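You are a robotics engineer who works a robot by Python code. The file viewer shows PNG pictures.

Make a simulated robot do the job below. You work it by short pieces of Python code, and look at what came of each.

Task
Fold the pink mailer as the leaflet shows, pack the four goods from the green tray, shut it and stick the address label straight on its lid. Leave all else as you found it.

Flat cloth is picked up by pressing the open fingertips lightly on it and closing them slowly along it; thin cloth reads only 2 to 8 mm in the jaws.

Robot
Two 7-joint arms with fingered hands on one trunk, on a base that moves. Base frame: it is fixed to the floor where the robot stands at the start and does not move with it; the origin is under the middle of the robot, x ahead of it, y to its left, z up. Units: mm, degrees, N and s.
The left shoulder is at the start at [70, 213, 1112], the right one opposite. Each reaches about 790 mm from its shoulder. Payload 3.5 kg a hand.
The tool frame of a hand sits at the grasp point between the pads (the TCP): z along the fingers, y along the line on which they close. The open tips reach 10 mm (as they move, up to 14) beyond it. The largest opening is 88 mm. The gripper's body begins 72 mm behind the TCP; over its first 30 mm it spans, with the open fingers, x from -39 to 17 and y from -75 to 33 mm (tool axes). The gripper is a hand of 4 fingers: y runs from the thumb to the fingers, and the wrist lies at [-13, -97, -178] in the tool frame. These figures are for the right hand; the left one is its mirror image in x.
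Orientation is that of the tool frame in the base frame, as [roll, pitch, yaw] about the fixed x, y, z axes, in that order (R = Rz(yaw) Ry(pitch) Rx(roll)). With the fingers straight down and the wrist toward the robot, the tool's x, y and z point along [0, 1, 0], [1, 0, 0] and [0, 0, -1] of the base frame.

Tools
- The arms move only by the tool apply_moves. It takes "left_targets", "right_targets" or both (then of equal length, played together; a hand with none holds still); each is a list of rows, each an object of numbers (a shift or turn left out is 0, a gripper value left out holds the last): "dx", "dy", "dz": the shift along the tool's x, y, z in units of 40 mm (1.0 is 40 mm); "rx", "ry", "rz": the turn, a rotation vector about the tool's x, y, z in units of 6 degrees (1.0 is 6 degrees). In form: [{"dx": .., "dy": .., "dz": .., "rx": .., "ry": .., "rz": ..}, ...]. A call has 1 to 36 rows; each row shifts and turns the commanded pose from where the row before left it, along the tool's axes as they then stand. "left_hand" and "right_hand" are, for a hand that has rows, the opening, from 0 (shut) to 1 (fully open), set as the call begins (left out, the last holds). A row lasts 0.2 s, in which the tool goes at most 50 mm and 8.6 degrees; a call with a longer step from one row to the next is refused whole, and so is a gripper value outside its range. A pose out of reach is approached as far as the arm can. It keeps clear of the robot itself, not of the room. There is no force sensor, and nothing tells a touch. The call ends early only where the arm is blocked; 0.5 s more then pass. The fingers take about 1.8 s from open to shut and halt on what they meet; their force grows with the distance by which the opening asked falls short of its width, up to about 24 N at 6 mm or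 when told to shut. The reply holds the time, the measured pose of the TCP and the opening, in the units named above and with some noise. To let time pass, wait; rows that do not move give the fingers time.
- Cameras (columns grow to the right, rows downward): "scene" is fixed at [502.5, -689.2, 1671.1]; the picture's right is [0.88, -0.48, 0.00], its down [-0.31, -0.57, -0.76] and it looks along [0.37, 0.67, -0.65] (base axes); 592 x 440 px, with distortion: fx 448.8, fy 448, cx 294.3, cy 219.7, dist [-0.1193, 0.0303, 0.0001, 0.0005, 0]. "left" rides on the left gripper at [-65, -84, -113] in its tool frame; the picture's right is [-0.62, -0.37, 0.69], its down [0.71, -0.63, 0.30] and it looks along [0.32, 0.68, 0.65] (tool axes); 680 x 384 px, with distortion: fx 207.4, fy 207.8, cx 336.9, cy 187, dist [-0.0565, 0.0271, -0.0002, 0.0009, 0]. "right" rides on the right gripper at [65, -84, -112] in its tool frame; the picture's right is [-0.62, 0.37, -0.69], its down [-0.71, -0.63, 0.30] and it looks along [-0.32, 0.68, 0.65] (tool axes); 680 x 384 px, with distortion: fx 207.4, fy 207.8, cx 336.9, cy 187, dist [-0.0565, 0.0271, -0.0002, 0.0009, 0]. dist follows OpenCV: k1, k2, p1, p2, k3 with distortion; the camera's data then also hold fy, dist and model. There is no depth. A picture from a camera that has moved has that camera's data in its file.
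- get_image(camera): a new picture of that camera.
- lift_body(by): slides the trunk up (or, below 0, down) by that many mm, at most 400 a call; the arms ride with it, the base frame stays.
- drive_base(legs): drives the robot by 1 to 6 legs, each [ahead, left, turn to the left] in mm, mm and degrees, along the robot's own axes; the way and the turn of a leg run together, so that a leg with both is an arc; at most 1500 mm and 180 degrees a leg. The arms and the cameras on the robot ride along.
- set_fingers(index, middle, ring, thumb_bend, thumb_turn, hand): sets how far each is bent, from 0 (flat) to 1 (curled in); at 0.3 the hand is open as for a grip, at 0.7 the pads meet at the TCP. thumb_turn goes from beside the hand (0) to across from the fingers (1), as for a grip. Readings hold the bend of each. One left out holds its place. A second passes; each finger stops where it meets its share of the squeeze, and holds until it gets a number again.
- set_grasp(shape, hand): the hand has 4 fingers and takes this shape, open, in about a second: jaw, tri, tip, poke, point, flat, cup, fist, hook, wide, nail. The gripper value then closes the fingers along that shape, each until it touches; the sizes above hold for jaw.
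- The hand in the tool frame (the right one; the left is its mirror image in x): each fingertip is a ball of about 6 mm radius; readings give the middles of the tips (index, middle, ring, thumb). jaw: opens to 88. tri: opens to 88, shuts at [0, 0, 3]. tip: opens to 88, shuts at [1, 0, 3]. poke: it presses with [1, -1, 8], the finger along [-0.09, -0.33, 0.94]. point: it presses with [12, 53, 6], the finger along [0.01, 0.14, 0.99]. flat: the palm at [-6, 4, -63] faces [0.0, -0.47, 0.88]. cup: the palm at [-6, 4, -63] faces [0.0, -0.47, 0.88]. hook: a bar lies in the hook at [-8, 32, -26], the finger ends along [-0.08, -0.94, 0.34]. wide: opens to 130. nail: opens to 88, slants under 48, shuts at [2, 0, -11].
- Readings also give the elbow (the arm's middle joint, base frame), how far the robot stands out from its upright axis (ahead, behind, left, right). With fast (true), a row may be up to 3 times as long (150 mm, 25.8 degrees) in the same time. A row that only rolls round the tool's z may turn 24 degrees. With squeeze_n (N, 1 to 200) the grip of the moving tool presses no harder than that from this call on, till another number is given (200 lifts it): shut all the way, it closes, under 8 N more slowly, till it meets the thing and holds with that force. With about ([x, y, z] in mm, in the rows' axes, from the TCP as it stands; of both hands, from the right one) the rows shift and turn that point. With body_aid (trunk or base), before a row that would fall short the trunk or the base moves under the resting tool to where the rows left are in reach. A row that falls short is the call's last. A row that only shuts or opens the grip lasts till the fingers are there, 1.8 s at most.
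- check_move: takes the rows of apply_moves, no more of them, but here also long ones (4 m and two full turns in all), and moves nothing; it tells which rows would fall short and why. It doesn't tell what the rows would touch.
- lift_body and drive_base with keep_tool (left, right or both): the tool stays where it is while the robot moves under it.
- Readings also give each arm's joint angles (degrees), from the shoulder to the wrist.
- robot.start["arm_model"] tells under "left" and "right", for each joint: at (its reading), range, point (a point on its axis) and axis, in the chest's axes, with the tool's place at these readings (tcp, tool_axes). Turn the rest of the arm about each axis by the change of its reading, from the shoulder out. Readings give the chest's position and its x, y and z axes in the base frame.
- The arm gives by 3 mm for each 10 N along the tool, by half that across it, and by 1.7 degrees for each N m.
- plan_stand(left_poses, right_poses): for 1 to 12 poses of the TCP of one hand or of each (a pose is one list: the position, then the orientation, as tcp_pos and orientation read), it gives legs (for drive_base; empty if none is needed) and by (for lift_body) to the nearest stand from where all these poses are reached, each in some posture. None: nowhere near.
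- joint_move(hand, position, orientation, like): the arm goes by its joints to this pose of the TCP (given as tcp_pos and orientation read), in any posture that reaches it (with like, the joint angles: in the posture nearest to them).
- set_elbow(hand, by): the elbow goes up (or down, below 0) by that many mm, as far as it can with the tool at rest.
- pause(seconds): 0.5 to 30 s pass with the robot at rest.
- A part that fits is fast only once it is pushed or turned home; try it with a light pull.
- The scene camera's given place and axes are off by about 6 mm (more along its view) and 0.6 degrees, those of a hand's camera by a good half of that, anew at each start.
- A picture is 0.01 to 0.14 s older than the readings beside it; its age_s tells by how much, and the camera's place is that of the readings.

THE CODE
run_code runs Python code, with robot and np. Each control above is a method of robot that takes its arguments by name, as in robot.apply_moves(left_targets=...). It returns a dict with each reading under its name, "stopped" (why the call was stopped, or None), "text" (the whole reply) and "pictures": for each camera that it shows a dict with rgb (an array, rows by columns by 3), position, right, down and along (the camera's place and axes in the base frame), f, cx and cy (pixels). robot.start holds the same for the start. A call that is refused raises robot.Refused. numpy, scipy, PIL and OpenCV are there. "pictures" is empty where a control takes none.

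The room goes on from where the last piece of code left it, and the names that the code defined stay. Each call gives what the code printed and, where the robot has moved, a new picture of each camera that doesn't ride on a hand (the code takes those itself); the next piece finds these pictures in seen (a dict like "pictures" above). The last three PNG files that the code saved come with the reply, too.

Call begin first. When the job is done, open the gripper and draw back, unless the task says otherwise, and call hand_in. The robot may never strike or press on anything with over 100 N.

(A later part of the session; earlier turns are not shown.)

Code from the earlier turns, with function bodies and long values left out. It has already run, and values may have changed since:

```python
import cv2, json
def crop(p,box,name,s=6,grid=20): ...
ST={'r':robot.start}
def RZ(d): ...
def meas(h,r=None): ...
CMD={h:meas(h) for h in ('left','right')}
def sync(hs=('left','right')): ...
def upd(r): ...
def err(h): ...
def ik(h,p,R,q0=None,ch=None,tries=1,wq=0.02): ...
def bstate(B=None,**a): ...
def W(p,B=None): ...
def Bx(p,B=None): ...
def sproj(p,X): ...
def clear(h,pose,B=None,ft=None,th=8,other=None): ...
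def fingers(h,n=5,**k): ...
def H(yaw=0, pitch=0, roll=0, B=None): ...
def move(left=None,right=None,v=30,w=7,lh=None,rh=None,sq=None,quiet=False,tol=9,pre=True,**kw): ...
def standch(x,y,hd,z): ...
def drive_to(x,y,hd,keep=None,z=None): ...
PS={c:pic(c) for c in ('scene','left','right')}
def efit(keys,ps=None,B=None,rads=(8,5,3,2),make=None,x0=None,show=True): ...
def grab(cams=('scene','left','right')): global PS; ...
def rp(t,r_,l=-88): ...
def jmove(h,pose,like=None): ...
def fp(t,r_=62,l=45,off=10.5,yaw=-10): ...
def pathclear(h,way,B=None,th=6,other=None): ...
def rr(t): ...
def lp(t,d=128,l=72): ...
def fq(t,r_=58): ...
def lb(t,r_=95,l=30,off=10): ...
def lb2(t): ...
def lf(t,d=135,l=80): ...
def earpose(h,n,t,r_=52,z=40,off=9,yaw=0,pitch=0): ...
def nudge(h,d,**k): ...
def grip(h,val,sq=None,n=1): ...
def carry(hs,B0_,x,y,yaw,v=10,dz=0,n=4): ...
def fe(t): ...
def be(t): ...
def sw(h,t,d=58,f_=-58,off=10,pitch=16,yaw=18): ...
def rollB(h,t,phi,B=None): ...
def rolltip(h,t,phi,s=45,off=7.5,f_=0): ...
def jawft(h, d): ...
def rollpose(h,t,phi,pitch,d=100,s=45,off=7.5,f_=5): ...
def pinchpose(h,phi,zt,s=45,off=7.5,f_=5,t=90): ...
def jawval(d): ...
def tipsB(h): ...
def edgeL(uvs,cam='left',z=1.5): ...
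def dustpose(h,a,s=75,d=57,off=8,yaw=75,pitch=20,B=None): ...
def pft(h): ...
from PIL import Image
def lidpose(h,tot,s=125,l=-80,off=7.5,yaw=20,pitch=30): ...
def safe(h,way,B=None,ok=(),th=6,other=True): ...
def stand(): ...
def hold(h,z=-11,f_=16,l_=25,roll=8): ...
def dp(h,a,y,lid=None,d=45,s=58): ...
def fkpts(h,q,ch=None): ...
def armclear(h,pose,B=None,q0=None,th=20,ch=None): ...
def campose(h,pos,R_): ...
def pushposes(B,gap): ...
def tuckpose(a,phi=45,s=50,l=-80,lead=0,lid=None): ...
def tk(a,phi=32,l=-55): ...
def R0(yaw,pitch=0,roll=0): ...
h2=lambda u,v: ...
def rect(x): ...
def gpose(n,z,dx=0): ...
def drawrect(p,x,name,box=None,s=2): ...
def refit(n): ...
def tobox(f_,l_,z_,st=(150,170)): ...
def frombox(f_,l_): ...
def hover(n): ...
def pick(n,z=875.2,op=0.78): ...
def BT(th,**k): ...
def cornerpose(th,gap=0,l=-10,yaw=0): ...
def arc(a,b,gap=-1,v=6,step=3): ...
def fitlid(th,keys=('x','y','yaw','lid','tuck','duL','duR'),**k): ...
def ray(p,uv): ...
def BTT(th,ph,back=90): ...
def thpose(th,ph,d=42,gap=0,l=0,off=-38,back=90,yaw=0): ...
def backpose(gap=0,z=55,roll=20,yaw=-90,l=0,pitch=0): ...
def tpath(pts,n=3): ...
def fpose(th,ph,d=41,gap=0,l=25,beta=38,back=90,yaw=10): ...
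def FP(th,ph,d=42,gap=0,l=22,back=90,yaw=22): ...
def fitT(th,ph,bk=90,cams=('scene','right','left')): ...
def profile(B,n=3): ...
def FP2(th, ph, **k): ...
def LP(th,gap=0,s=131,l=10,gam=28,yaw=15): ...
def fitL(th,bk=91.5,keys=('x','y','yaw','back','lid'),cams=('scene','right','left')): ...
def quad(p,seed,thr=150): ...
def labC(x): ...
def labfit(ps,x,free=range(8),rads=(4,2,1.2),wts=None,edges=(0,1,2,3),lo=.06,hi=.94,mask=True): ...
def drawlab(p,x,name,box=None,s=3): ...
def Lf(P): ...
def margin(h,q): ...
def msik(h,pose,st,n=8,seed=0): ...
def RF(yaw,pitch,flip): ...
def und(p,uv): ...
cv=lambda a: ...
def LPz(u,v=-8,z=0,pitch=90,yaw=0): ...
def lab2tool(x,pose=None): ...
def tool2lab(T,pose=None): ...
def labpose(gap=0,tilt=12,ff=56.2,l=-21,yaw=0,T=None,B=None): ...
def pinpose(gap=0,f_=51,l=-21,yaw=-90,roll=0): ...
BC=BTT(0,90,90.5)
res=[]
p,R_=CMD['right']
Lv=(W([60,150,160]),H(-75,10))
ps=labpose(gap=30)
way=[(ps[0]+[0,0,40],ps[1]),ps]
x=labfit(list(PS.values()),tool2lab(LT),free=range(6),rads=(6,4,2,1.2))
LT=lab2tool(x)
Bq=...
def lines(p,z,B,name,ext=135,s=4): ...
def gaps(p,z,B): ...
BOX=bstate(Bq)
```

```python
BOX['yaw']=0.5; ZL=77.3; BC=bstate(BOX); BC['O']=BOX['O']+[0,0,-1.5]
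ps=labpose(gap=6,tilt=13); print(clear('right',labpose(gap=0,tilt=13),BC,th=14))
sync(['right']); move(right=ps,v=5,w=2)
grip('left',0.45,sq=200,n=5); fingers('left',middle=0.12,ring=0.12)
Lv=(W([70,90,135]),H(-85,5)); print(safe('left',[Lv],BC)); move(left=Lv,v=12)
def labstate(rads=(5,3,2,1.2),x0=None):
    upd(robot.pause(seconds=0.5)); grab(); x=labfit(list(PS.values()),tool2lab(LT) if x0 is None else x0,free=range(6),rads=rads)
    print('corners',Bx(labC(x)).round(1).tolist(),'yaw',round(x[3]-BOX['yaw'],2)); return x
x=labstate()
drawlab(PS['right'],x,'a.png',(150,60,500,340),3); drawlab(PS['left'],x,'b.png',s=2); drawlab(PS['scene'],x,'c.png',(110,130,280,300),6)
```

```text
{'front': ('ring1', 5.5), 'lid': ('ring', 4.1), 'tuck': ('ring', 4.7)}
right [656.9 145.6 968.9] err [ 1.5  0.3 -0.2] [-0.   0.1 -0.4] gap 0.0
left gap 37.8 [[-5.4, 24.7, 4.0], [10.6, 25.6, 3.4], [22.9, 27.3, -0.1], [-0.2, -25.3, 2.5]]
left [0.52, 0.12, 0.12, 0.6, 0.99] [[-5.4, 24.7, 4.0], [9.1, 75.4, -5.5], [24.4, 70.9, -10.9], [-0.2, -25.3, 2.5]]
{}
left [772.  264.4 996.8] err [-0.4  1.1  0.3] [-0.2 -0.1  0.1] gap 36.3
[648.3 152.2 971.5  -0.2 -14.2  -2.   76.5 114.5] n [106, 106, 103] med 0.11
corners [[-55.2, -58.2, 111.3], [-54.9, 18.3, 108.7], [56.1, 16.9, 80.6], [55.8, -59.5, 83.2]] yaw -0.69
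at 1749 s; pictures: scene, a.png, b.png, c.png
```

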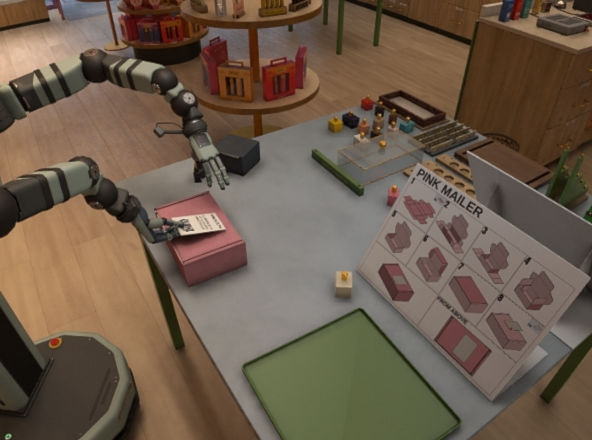

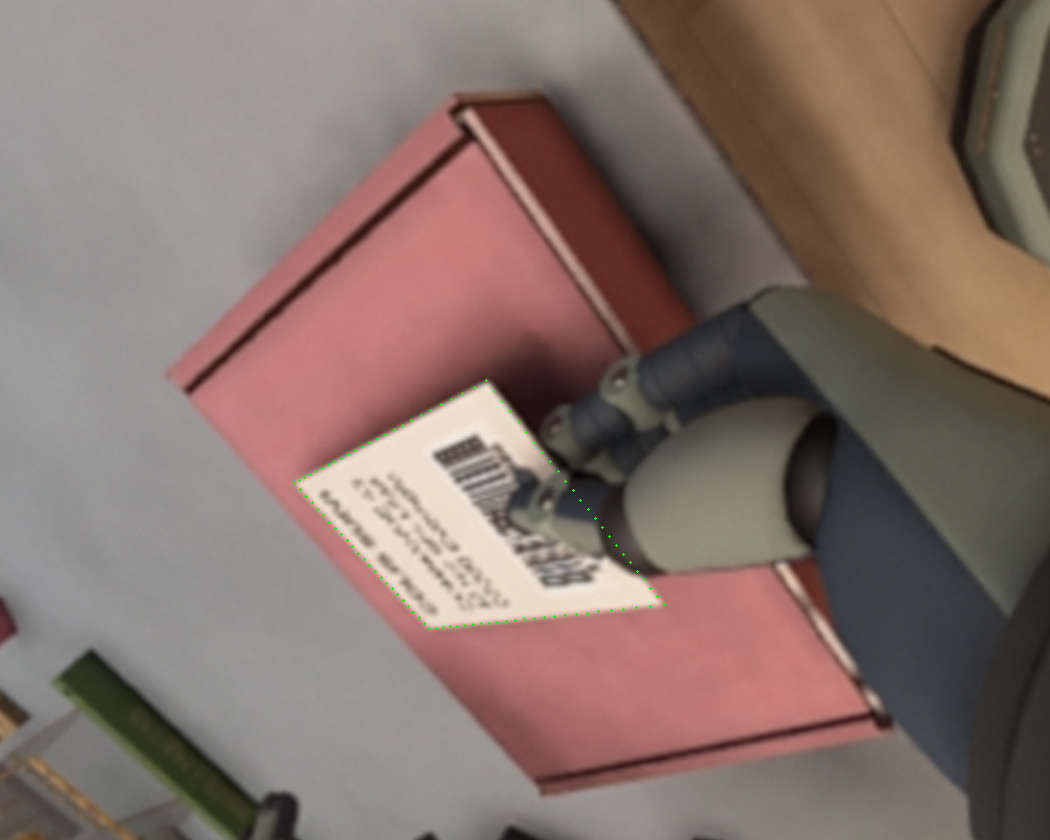

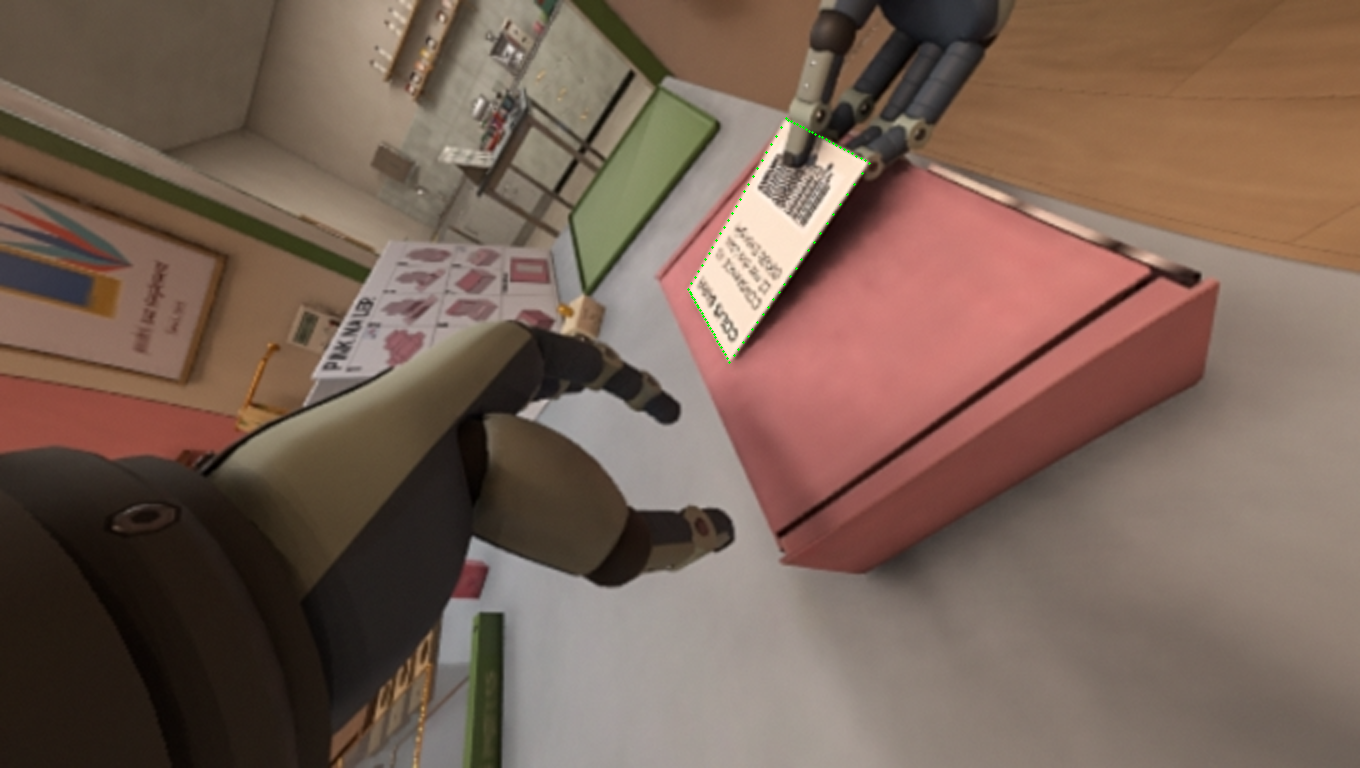

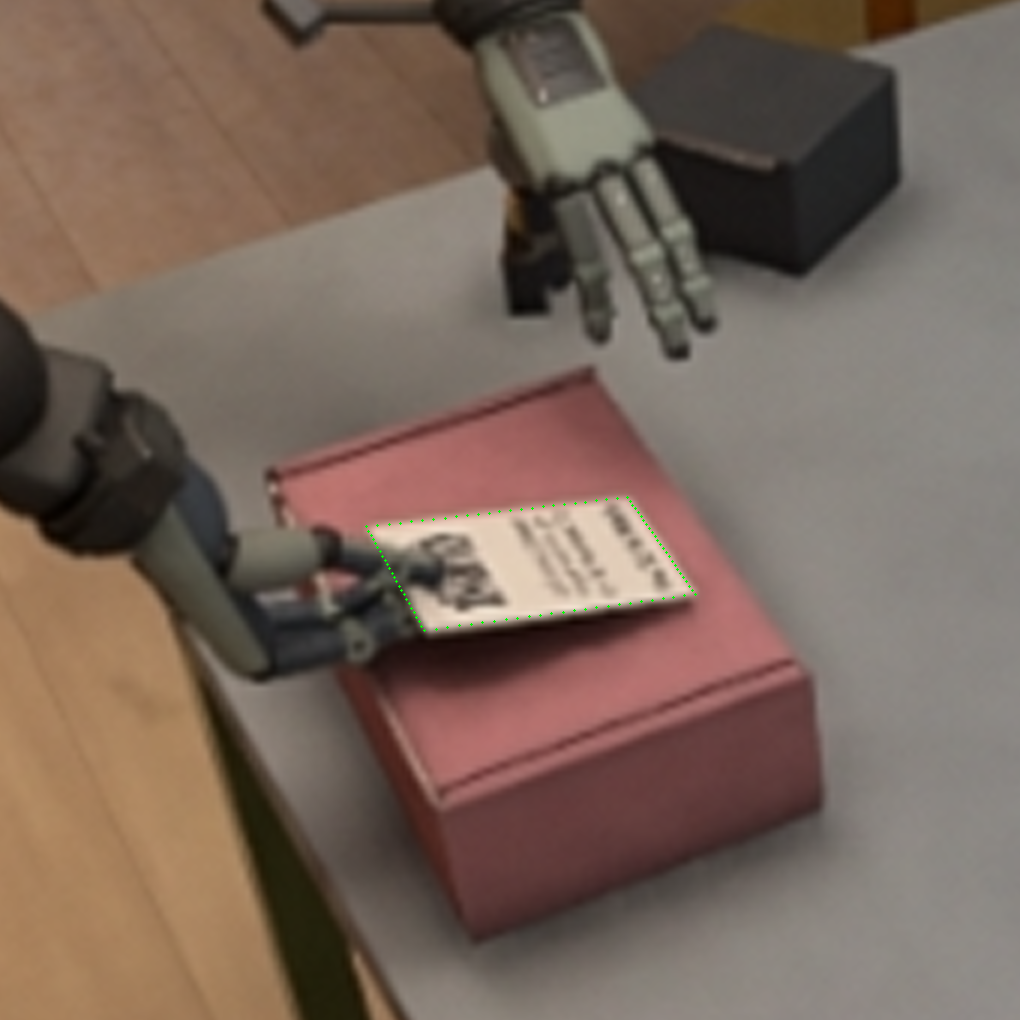

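```python
LT=lab2tool(x); sync(['right']); move(right=labpose(gap=4,tilt=13.5,ff=56.5),v=2,w=1)
x=labstate()
for c,n in zip(('right','left','scene'),'abc'): lines(PS[c],77,BOX,n+'.png'); print(c,gaps(PS[c],77,BOX))
```

```text
right [656.6 144.9 969.3] err [ 0.3 -0.4  2.6] [-0.2 -0.1  0. ] gap 0.0
[648.6 151.2 970.9   0.6 -14.    0.5  76.5 114.5] n [108, 106, 104] med 0.22
corners [[-54.8, -59.2, 109.1], [-54.8, 17.3, 109.8], [56.3, 17.5, 82.1], [56.3, -59.0, 81.4]] yaw 0.14
right [(np.float64(109.9), np.float64(-0.01), 21), (np.float64(-108.1), np.float64(-0.28), 21)]
left [(np.float64(110.4), np.float64(-0.03), 21), (np.float64(-110.5), np.float64(0.16), 18)]
scene [(np.float64(111.4), np.float64(0.28), 21), (np.float64(-109.2), np.float64(0.17), 21)]
at 1751 s; pictures: scene, a.png, b.png, c.png
```

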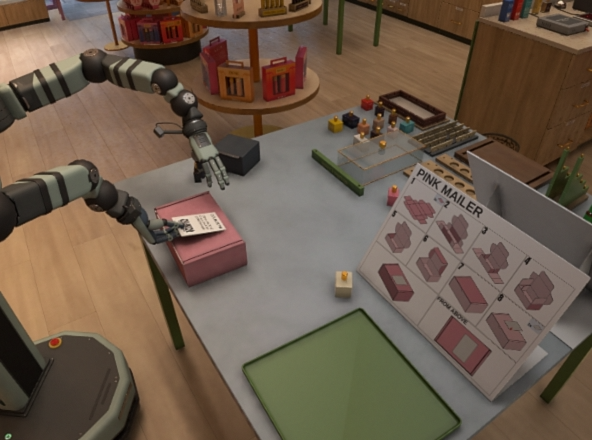

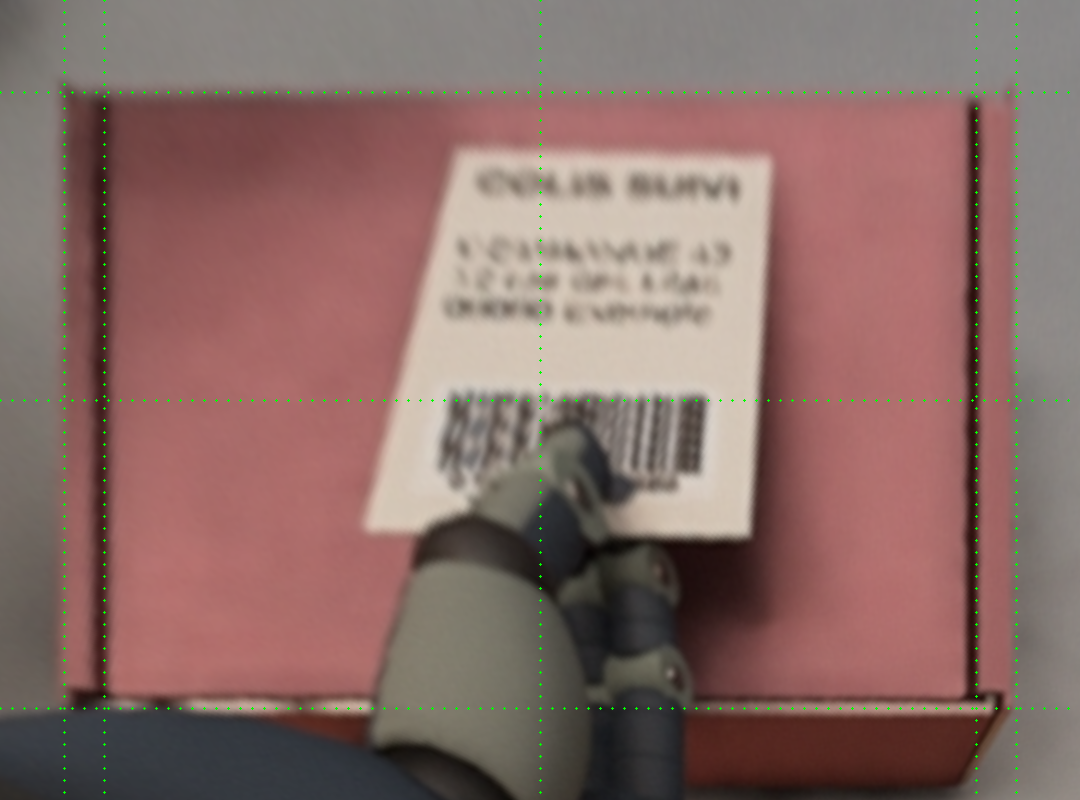

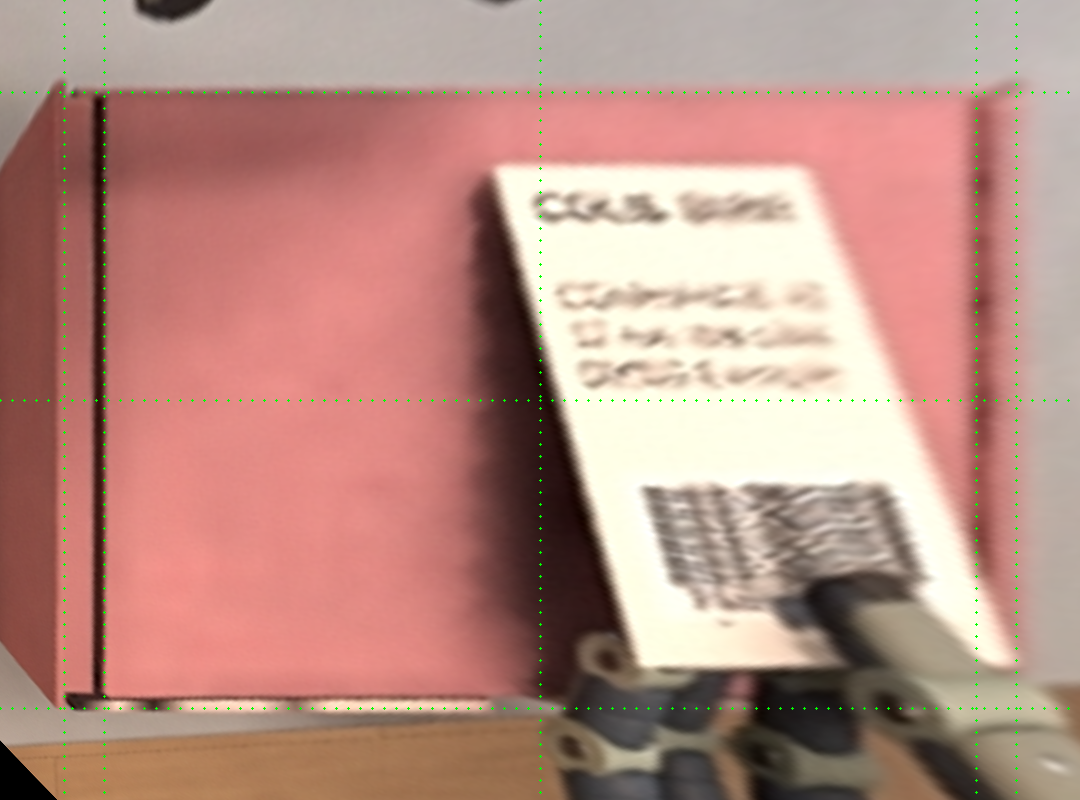

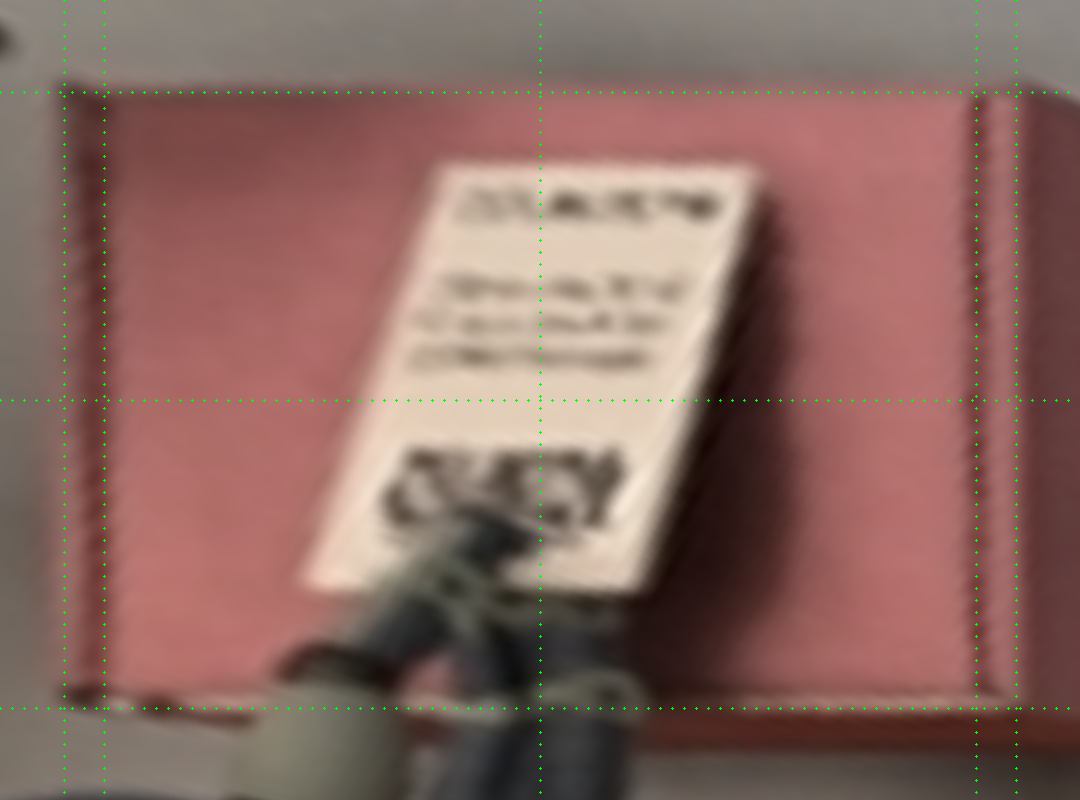

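```python
LT=lab2tool(x); nudge('right',[0,0,-7.5],v=1.5)
x=labstate(); print(clear('right',meas('right'),BC,th=14),tipsB('right'))
for c,n in zip(('right','left'),'ab'): lines(PS[c],77,BOX,n+'.png')
crop(PS['left'],(320,40,500,220),'c.png',5)
```

```text
right [655.8 144.8 966.4] err [-0.5 -0.5  7.2] [-0.1  0.3  0.1] gap 0.0
[648.  150.4 971.4   1.  -14.    5.7  76.5 114.5] n [109, 103, 98] med 0.31
corners [[-56.0, -59.9, 106.3], [-54.8, 16.3, 113.6], [56.3, 17.2, 85.9], [55.1, -59.0, 78.6]] yaw 0.47
{'front': ('ring1', 10.4), 'lid': ('ring1', 8.9), 'tuck': ('ring1', 9.2)} [array([-45.3, -32.9, 101.6]), array([-47.3, -18.6, 104. ]), array([-48.1,  -4.2, 103.3]), array([-42.9, -26.5, 109.6])]
at 1753 s; pictures: scene, a.png, b.png, c.png
```

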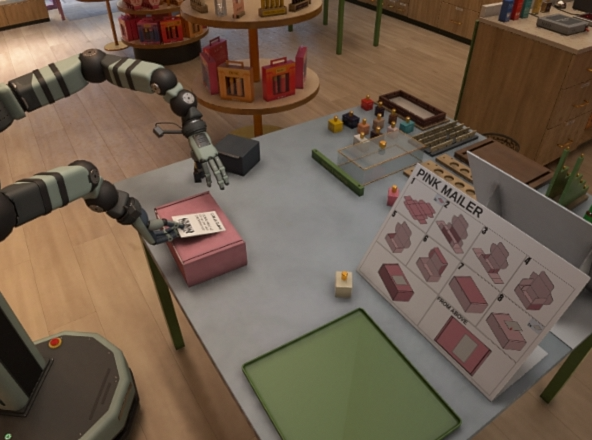

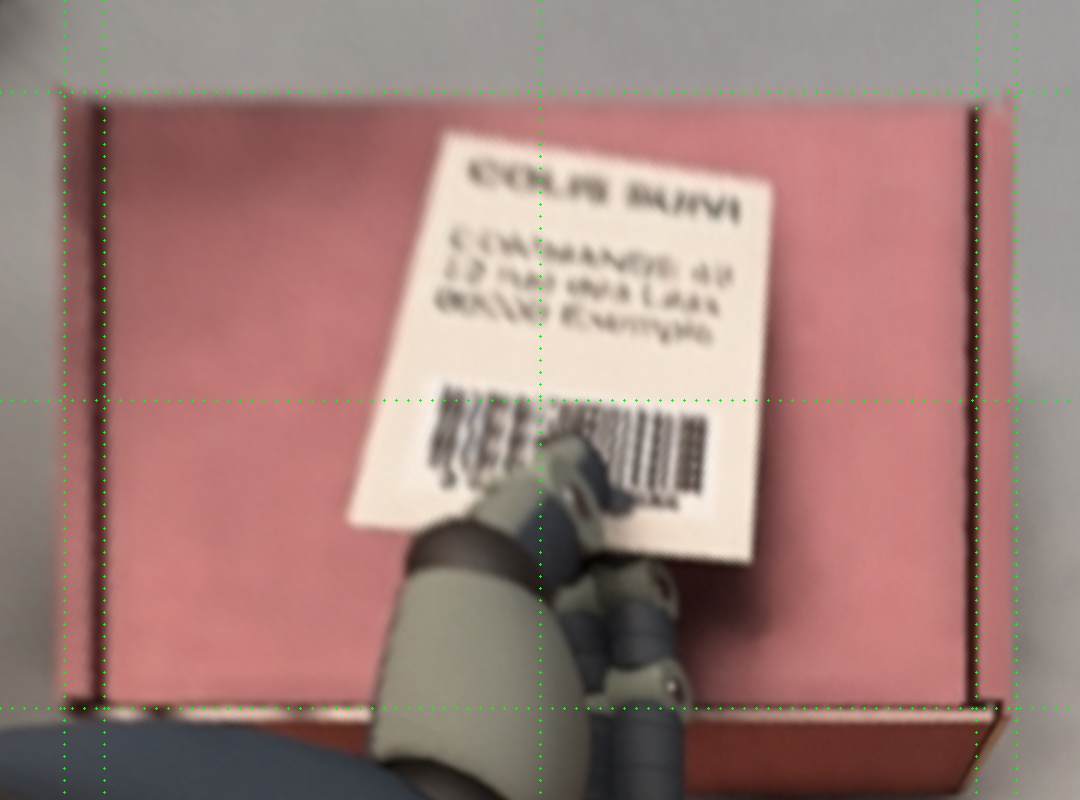

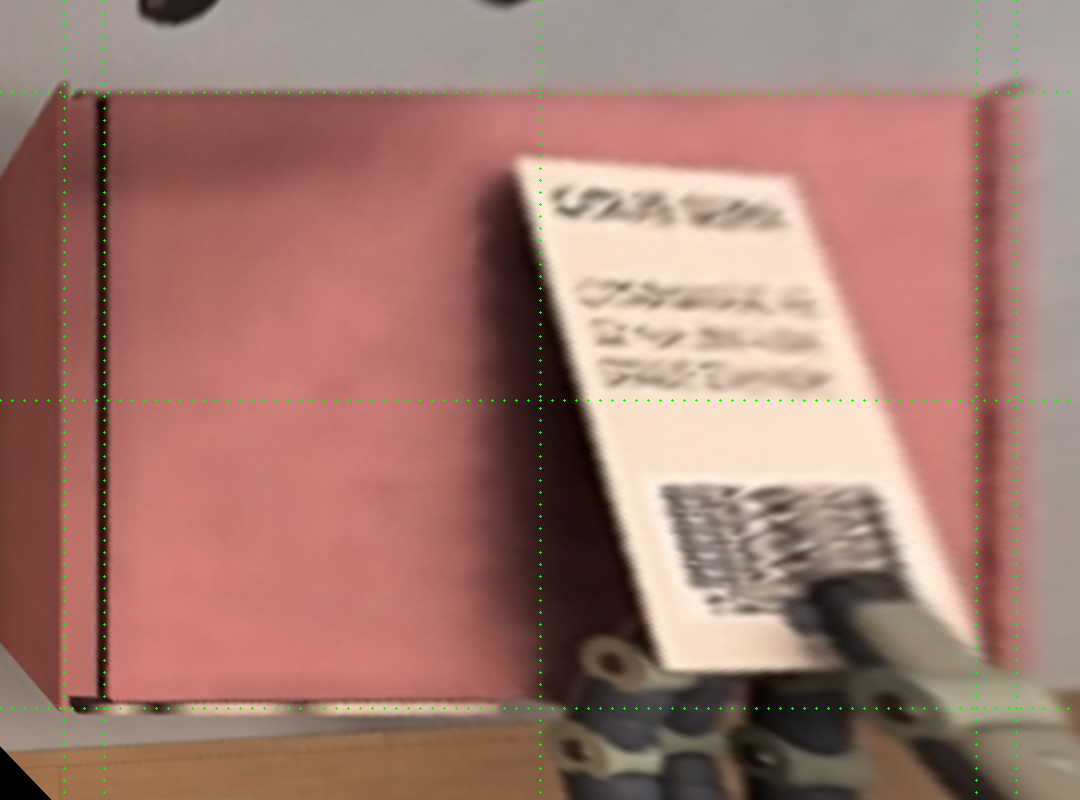

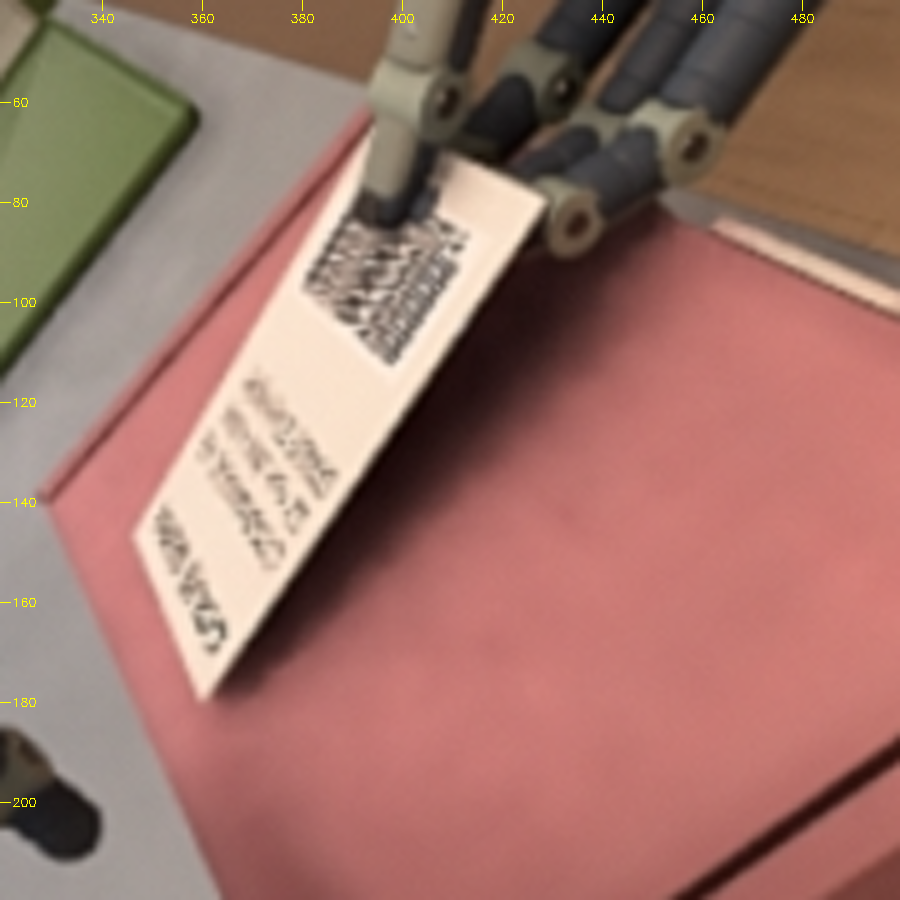

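```python
nudge('right',[0,0,8],v=3)
x=labstate(); print(err('right'),tipsB('right'),ST['r']['right_bend'])
crop(PS['left'],(320,0,540,220),'a.png',5); crop(PS['scene'],(130,195,220,265),'b.png',12,10)
p=PS['left']
for nm,uv,l_ in (('ringDIP',(434,85),-4),('ringPIP',(458,68.5),-4)):
    o,d=ray(p,np.array(uv,float)); o=Bx(o); d=d@RZ(BOX['yaw']); print(nm,(o+d*(l_+6-o[1])/d[1]).round(1))
```

```text
right [656.6 145.3 969.1] err [0.3 0.  1.9] [-0.2  0.2  0.1] gap 0.0
[649.4 151.4 972.1   1.2 -14.6   3.4  76.5 114.5] n [107, 105, 105] med 0.23
corners [[-54.1, -59.0, 108.4], [-53.8, 17.4, 112.8], [56.9, 18.7, 83.9], [56.7, -57.6, 79.5]] yaw 0.7
(array([0.2, 0. , 1.9]), array([-0.2, -0. ,  0.1])) [array([-45.2, -31.8, 103.3]), array([-47. , -18.5, 102.8]), array([-48.2,  -4.5, 105.1]), array([-43.8, -26.4, 111.5])] [0.7, 0.72, 0.72, 0.7, 1.0]
ringDIP [-56.8   2.   93.1]
ringPIP [-80.5   2.   86.3]
at 1754 s; pictures: scene, a.png, b.png
```

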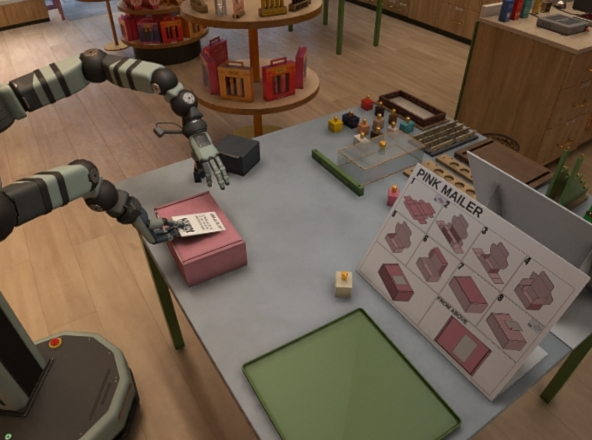

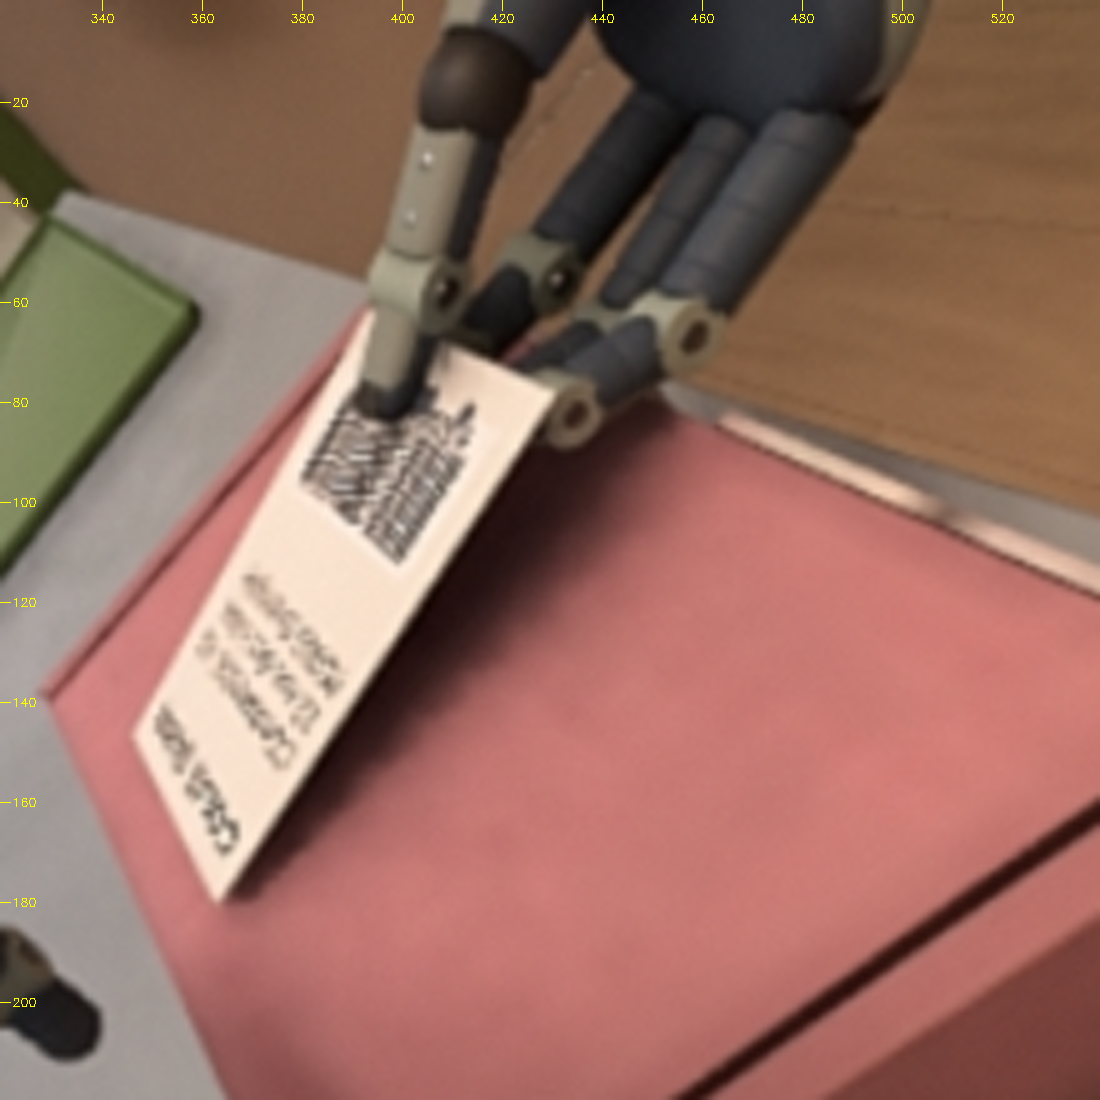

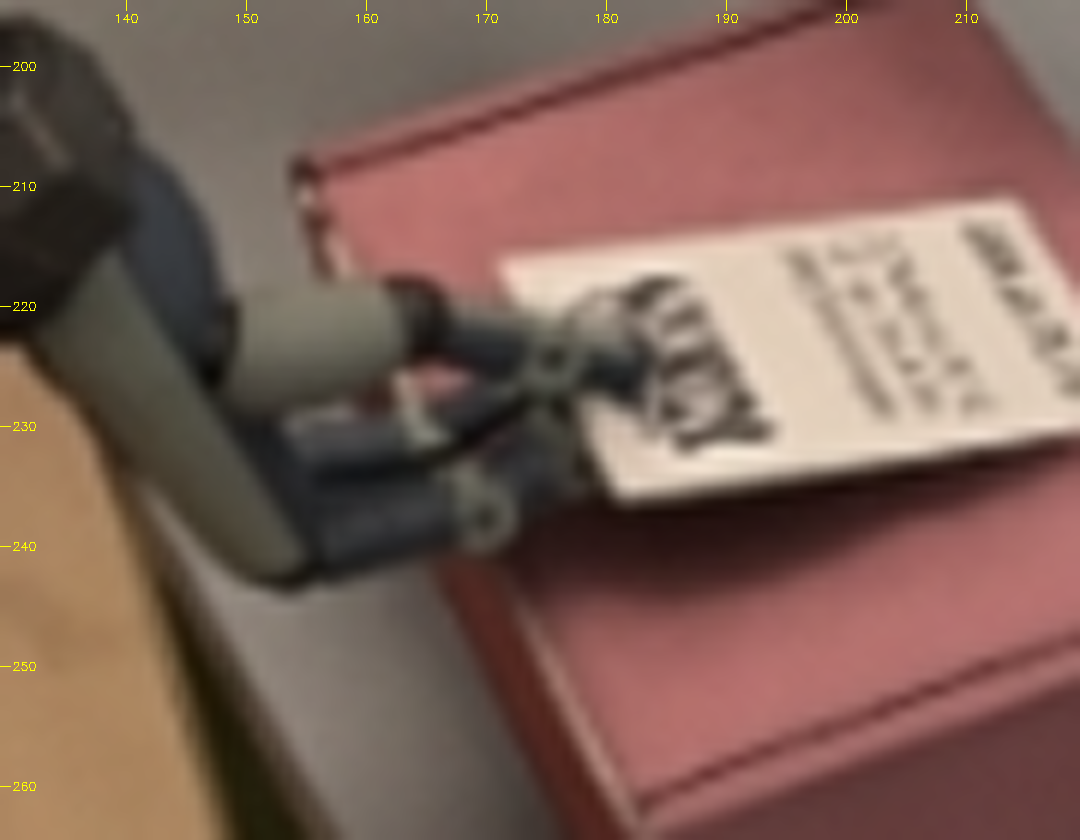

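```python
LT=lab2tool(x); sync(['right'])
move(right=labpose(gap=5,tilt=17.5,ff=56.3),v=2,w=1)
x=labstate(); LT=lab2tool(x); sync(['right'])
for c,n in zip(('right','left'),'ab'): lines(PS[c],77,BOX,n+'.png'); print(c,gaps(PS[c],77,BOX))
crop(PS['left'],(320,0,540,220),'c.png',5)
```

```text
right [656.9 144.4 974.5] err [-0.5 -0.6 -0.8] [ 0.2  0.3 -0.1] gap 0.0
[650.  151.5 977.6   0.3 -18.    2.1  76.5 114.5] n [107, 105, 106] med 0.31
corners [[-53.9, -58.9, 114.8], [-52.8, 17.5, 117.4], [56.1, 17.2, 82.1], [55.0, -59.2, 79.5]] yaw -0.18
right [(np.float64(111.8), np.float64(-0.03), 21), (np.float64(-108.0), np.float64(-0.26), 21)]
left [(np.float64(110.2), np.float64(0.11), 21), (np.float64(-110.6), np.float64(0.24), 15)]
at 1756 s; pictures: scene, a.png, b.png, c.png
```

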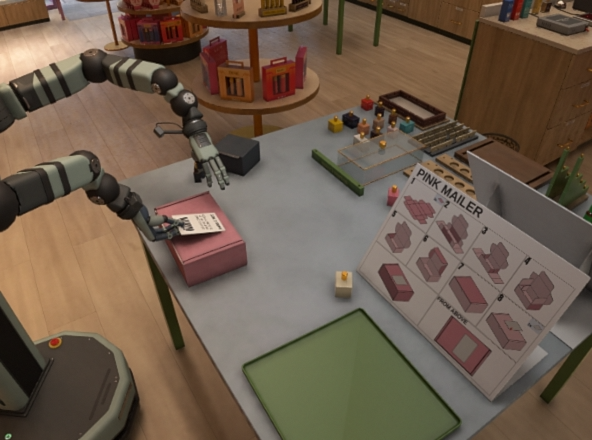

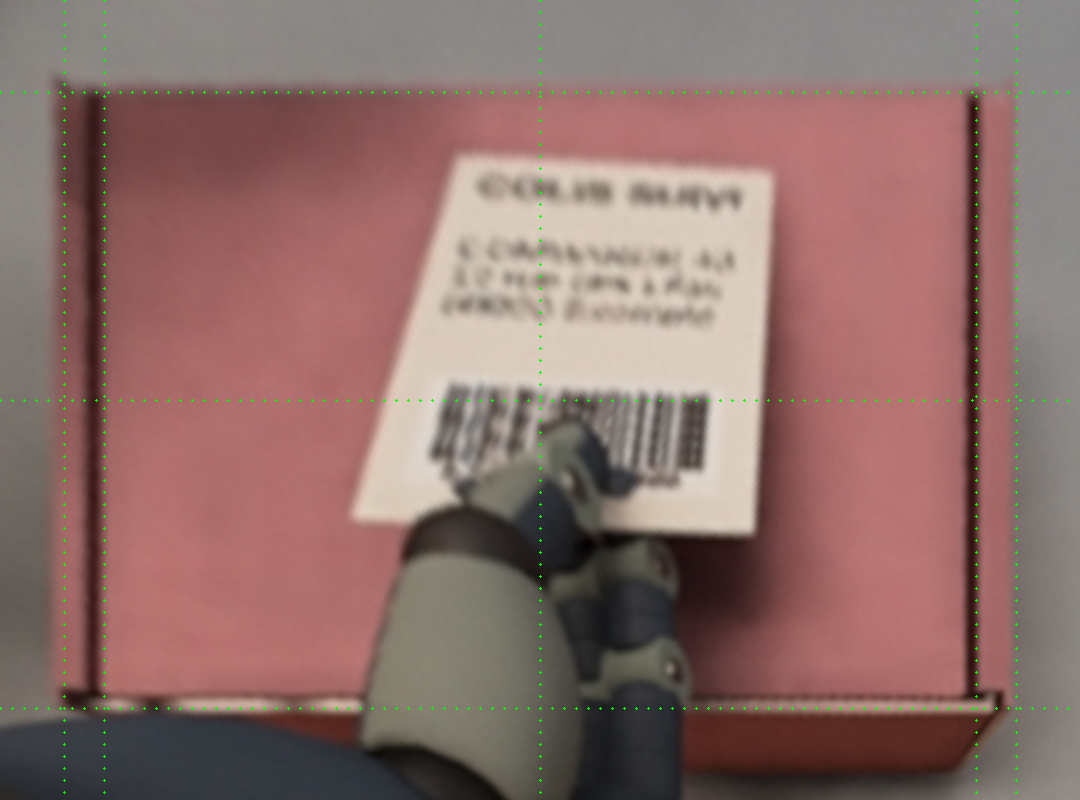

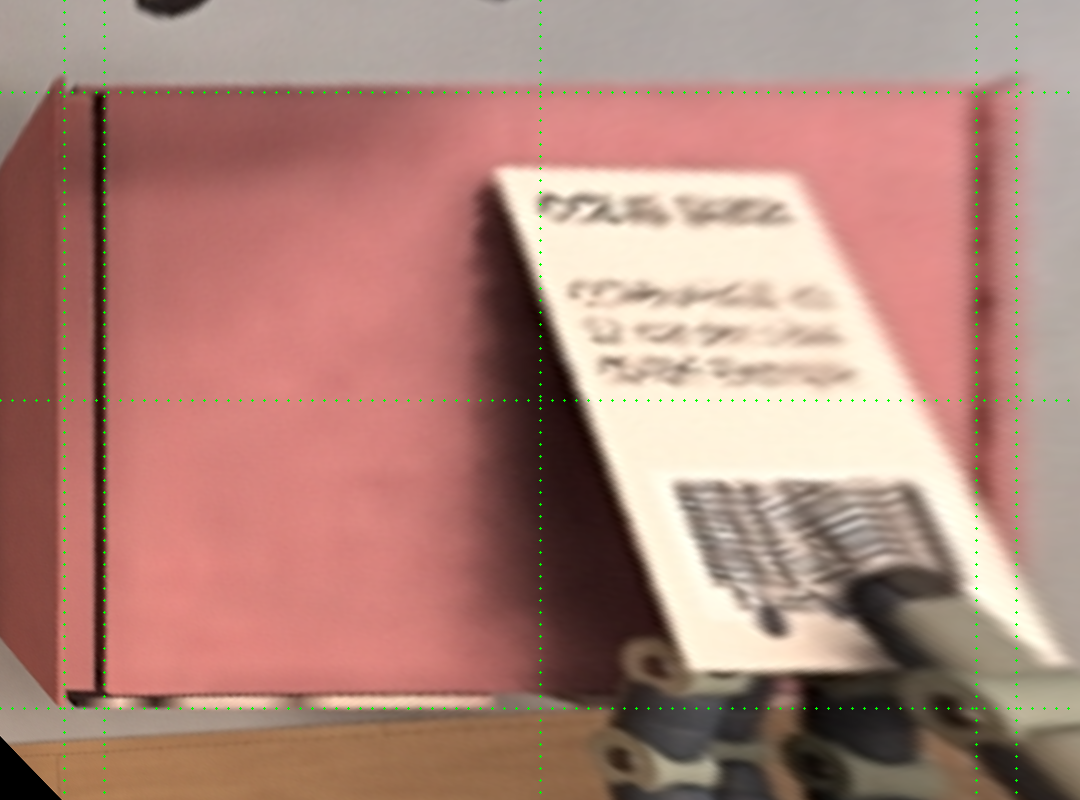

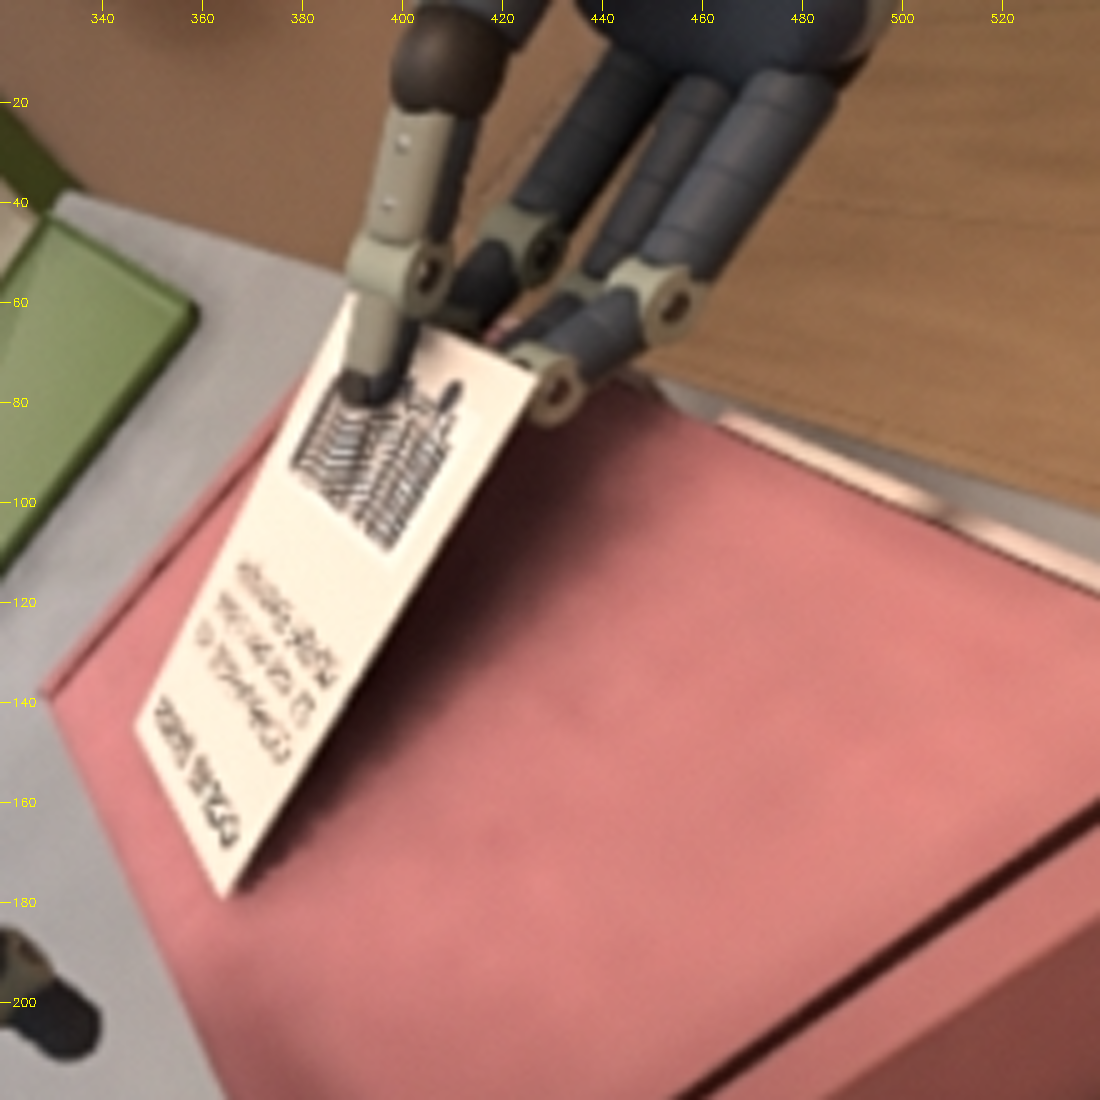

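```python
move(right=labpose(gap=0,tilt=18.5,ff=57.2,l=-20.5),v=1.5,w=1)
x=labstate(); print(err('right'))
for c,n in zip(('right','left','scene'),'abc'): lines(PS[c],77.5,BOX,n+'.png'); print(c,gaps(PS[c],77,BOX))
```

```text
right [660.8 145.8 972.8] err [1.9 1.1 0.8] [-0.1 -0.1  0.2] gap 0.0
[652.7 150.6 974.8   1.2 -18.   -0.4  76.5 114.5] n [106, 105, 86] med 0.29
corners [[-50.2, -59.9, 113.6], [-51.2, 16.6, 113.1], [57.7, 17.9, 77.8], [58.8, -58.6, 78.3]] yaw 0.66
(array([1.9, 1.3, 0.6]), array([-0.1, -0.2,  0.1]))
right [(np.float64(109.0), np.float64(0.13), 21), (np.float64(-108.7), np.float64(-0.25), 21)]
left [(np.float64(110.2), np.float64(0.11), 21), (np.float64(-110.6), np.float64(0.18), 15)]
scene [(np.float64(111.4), np.float64(0.25), 21), (np.float64(-109.2), np.float64(0.17), 21)]
at 1758 s; pictures: scene, a.png, b.png, c.png
```

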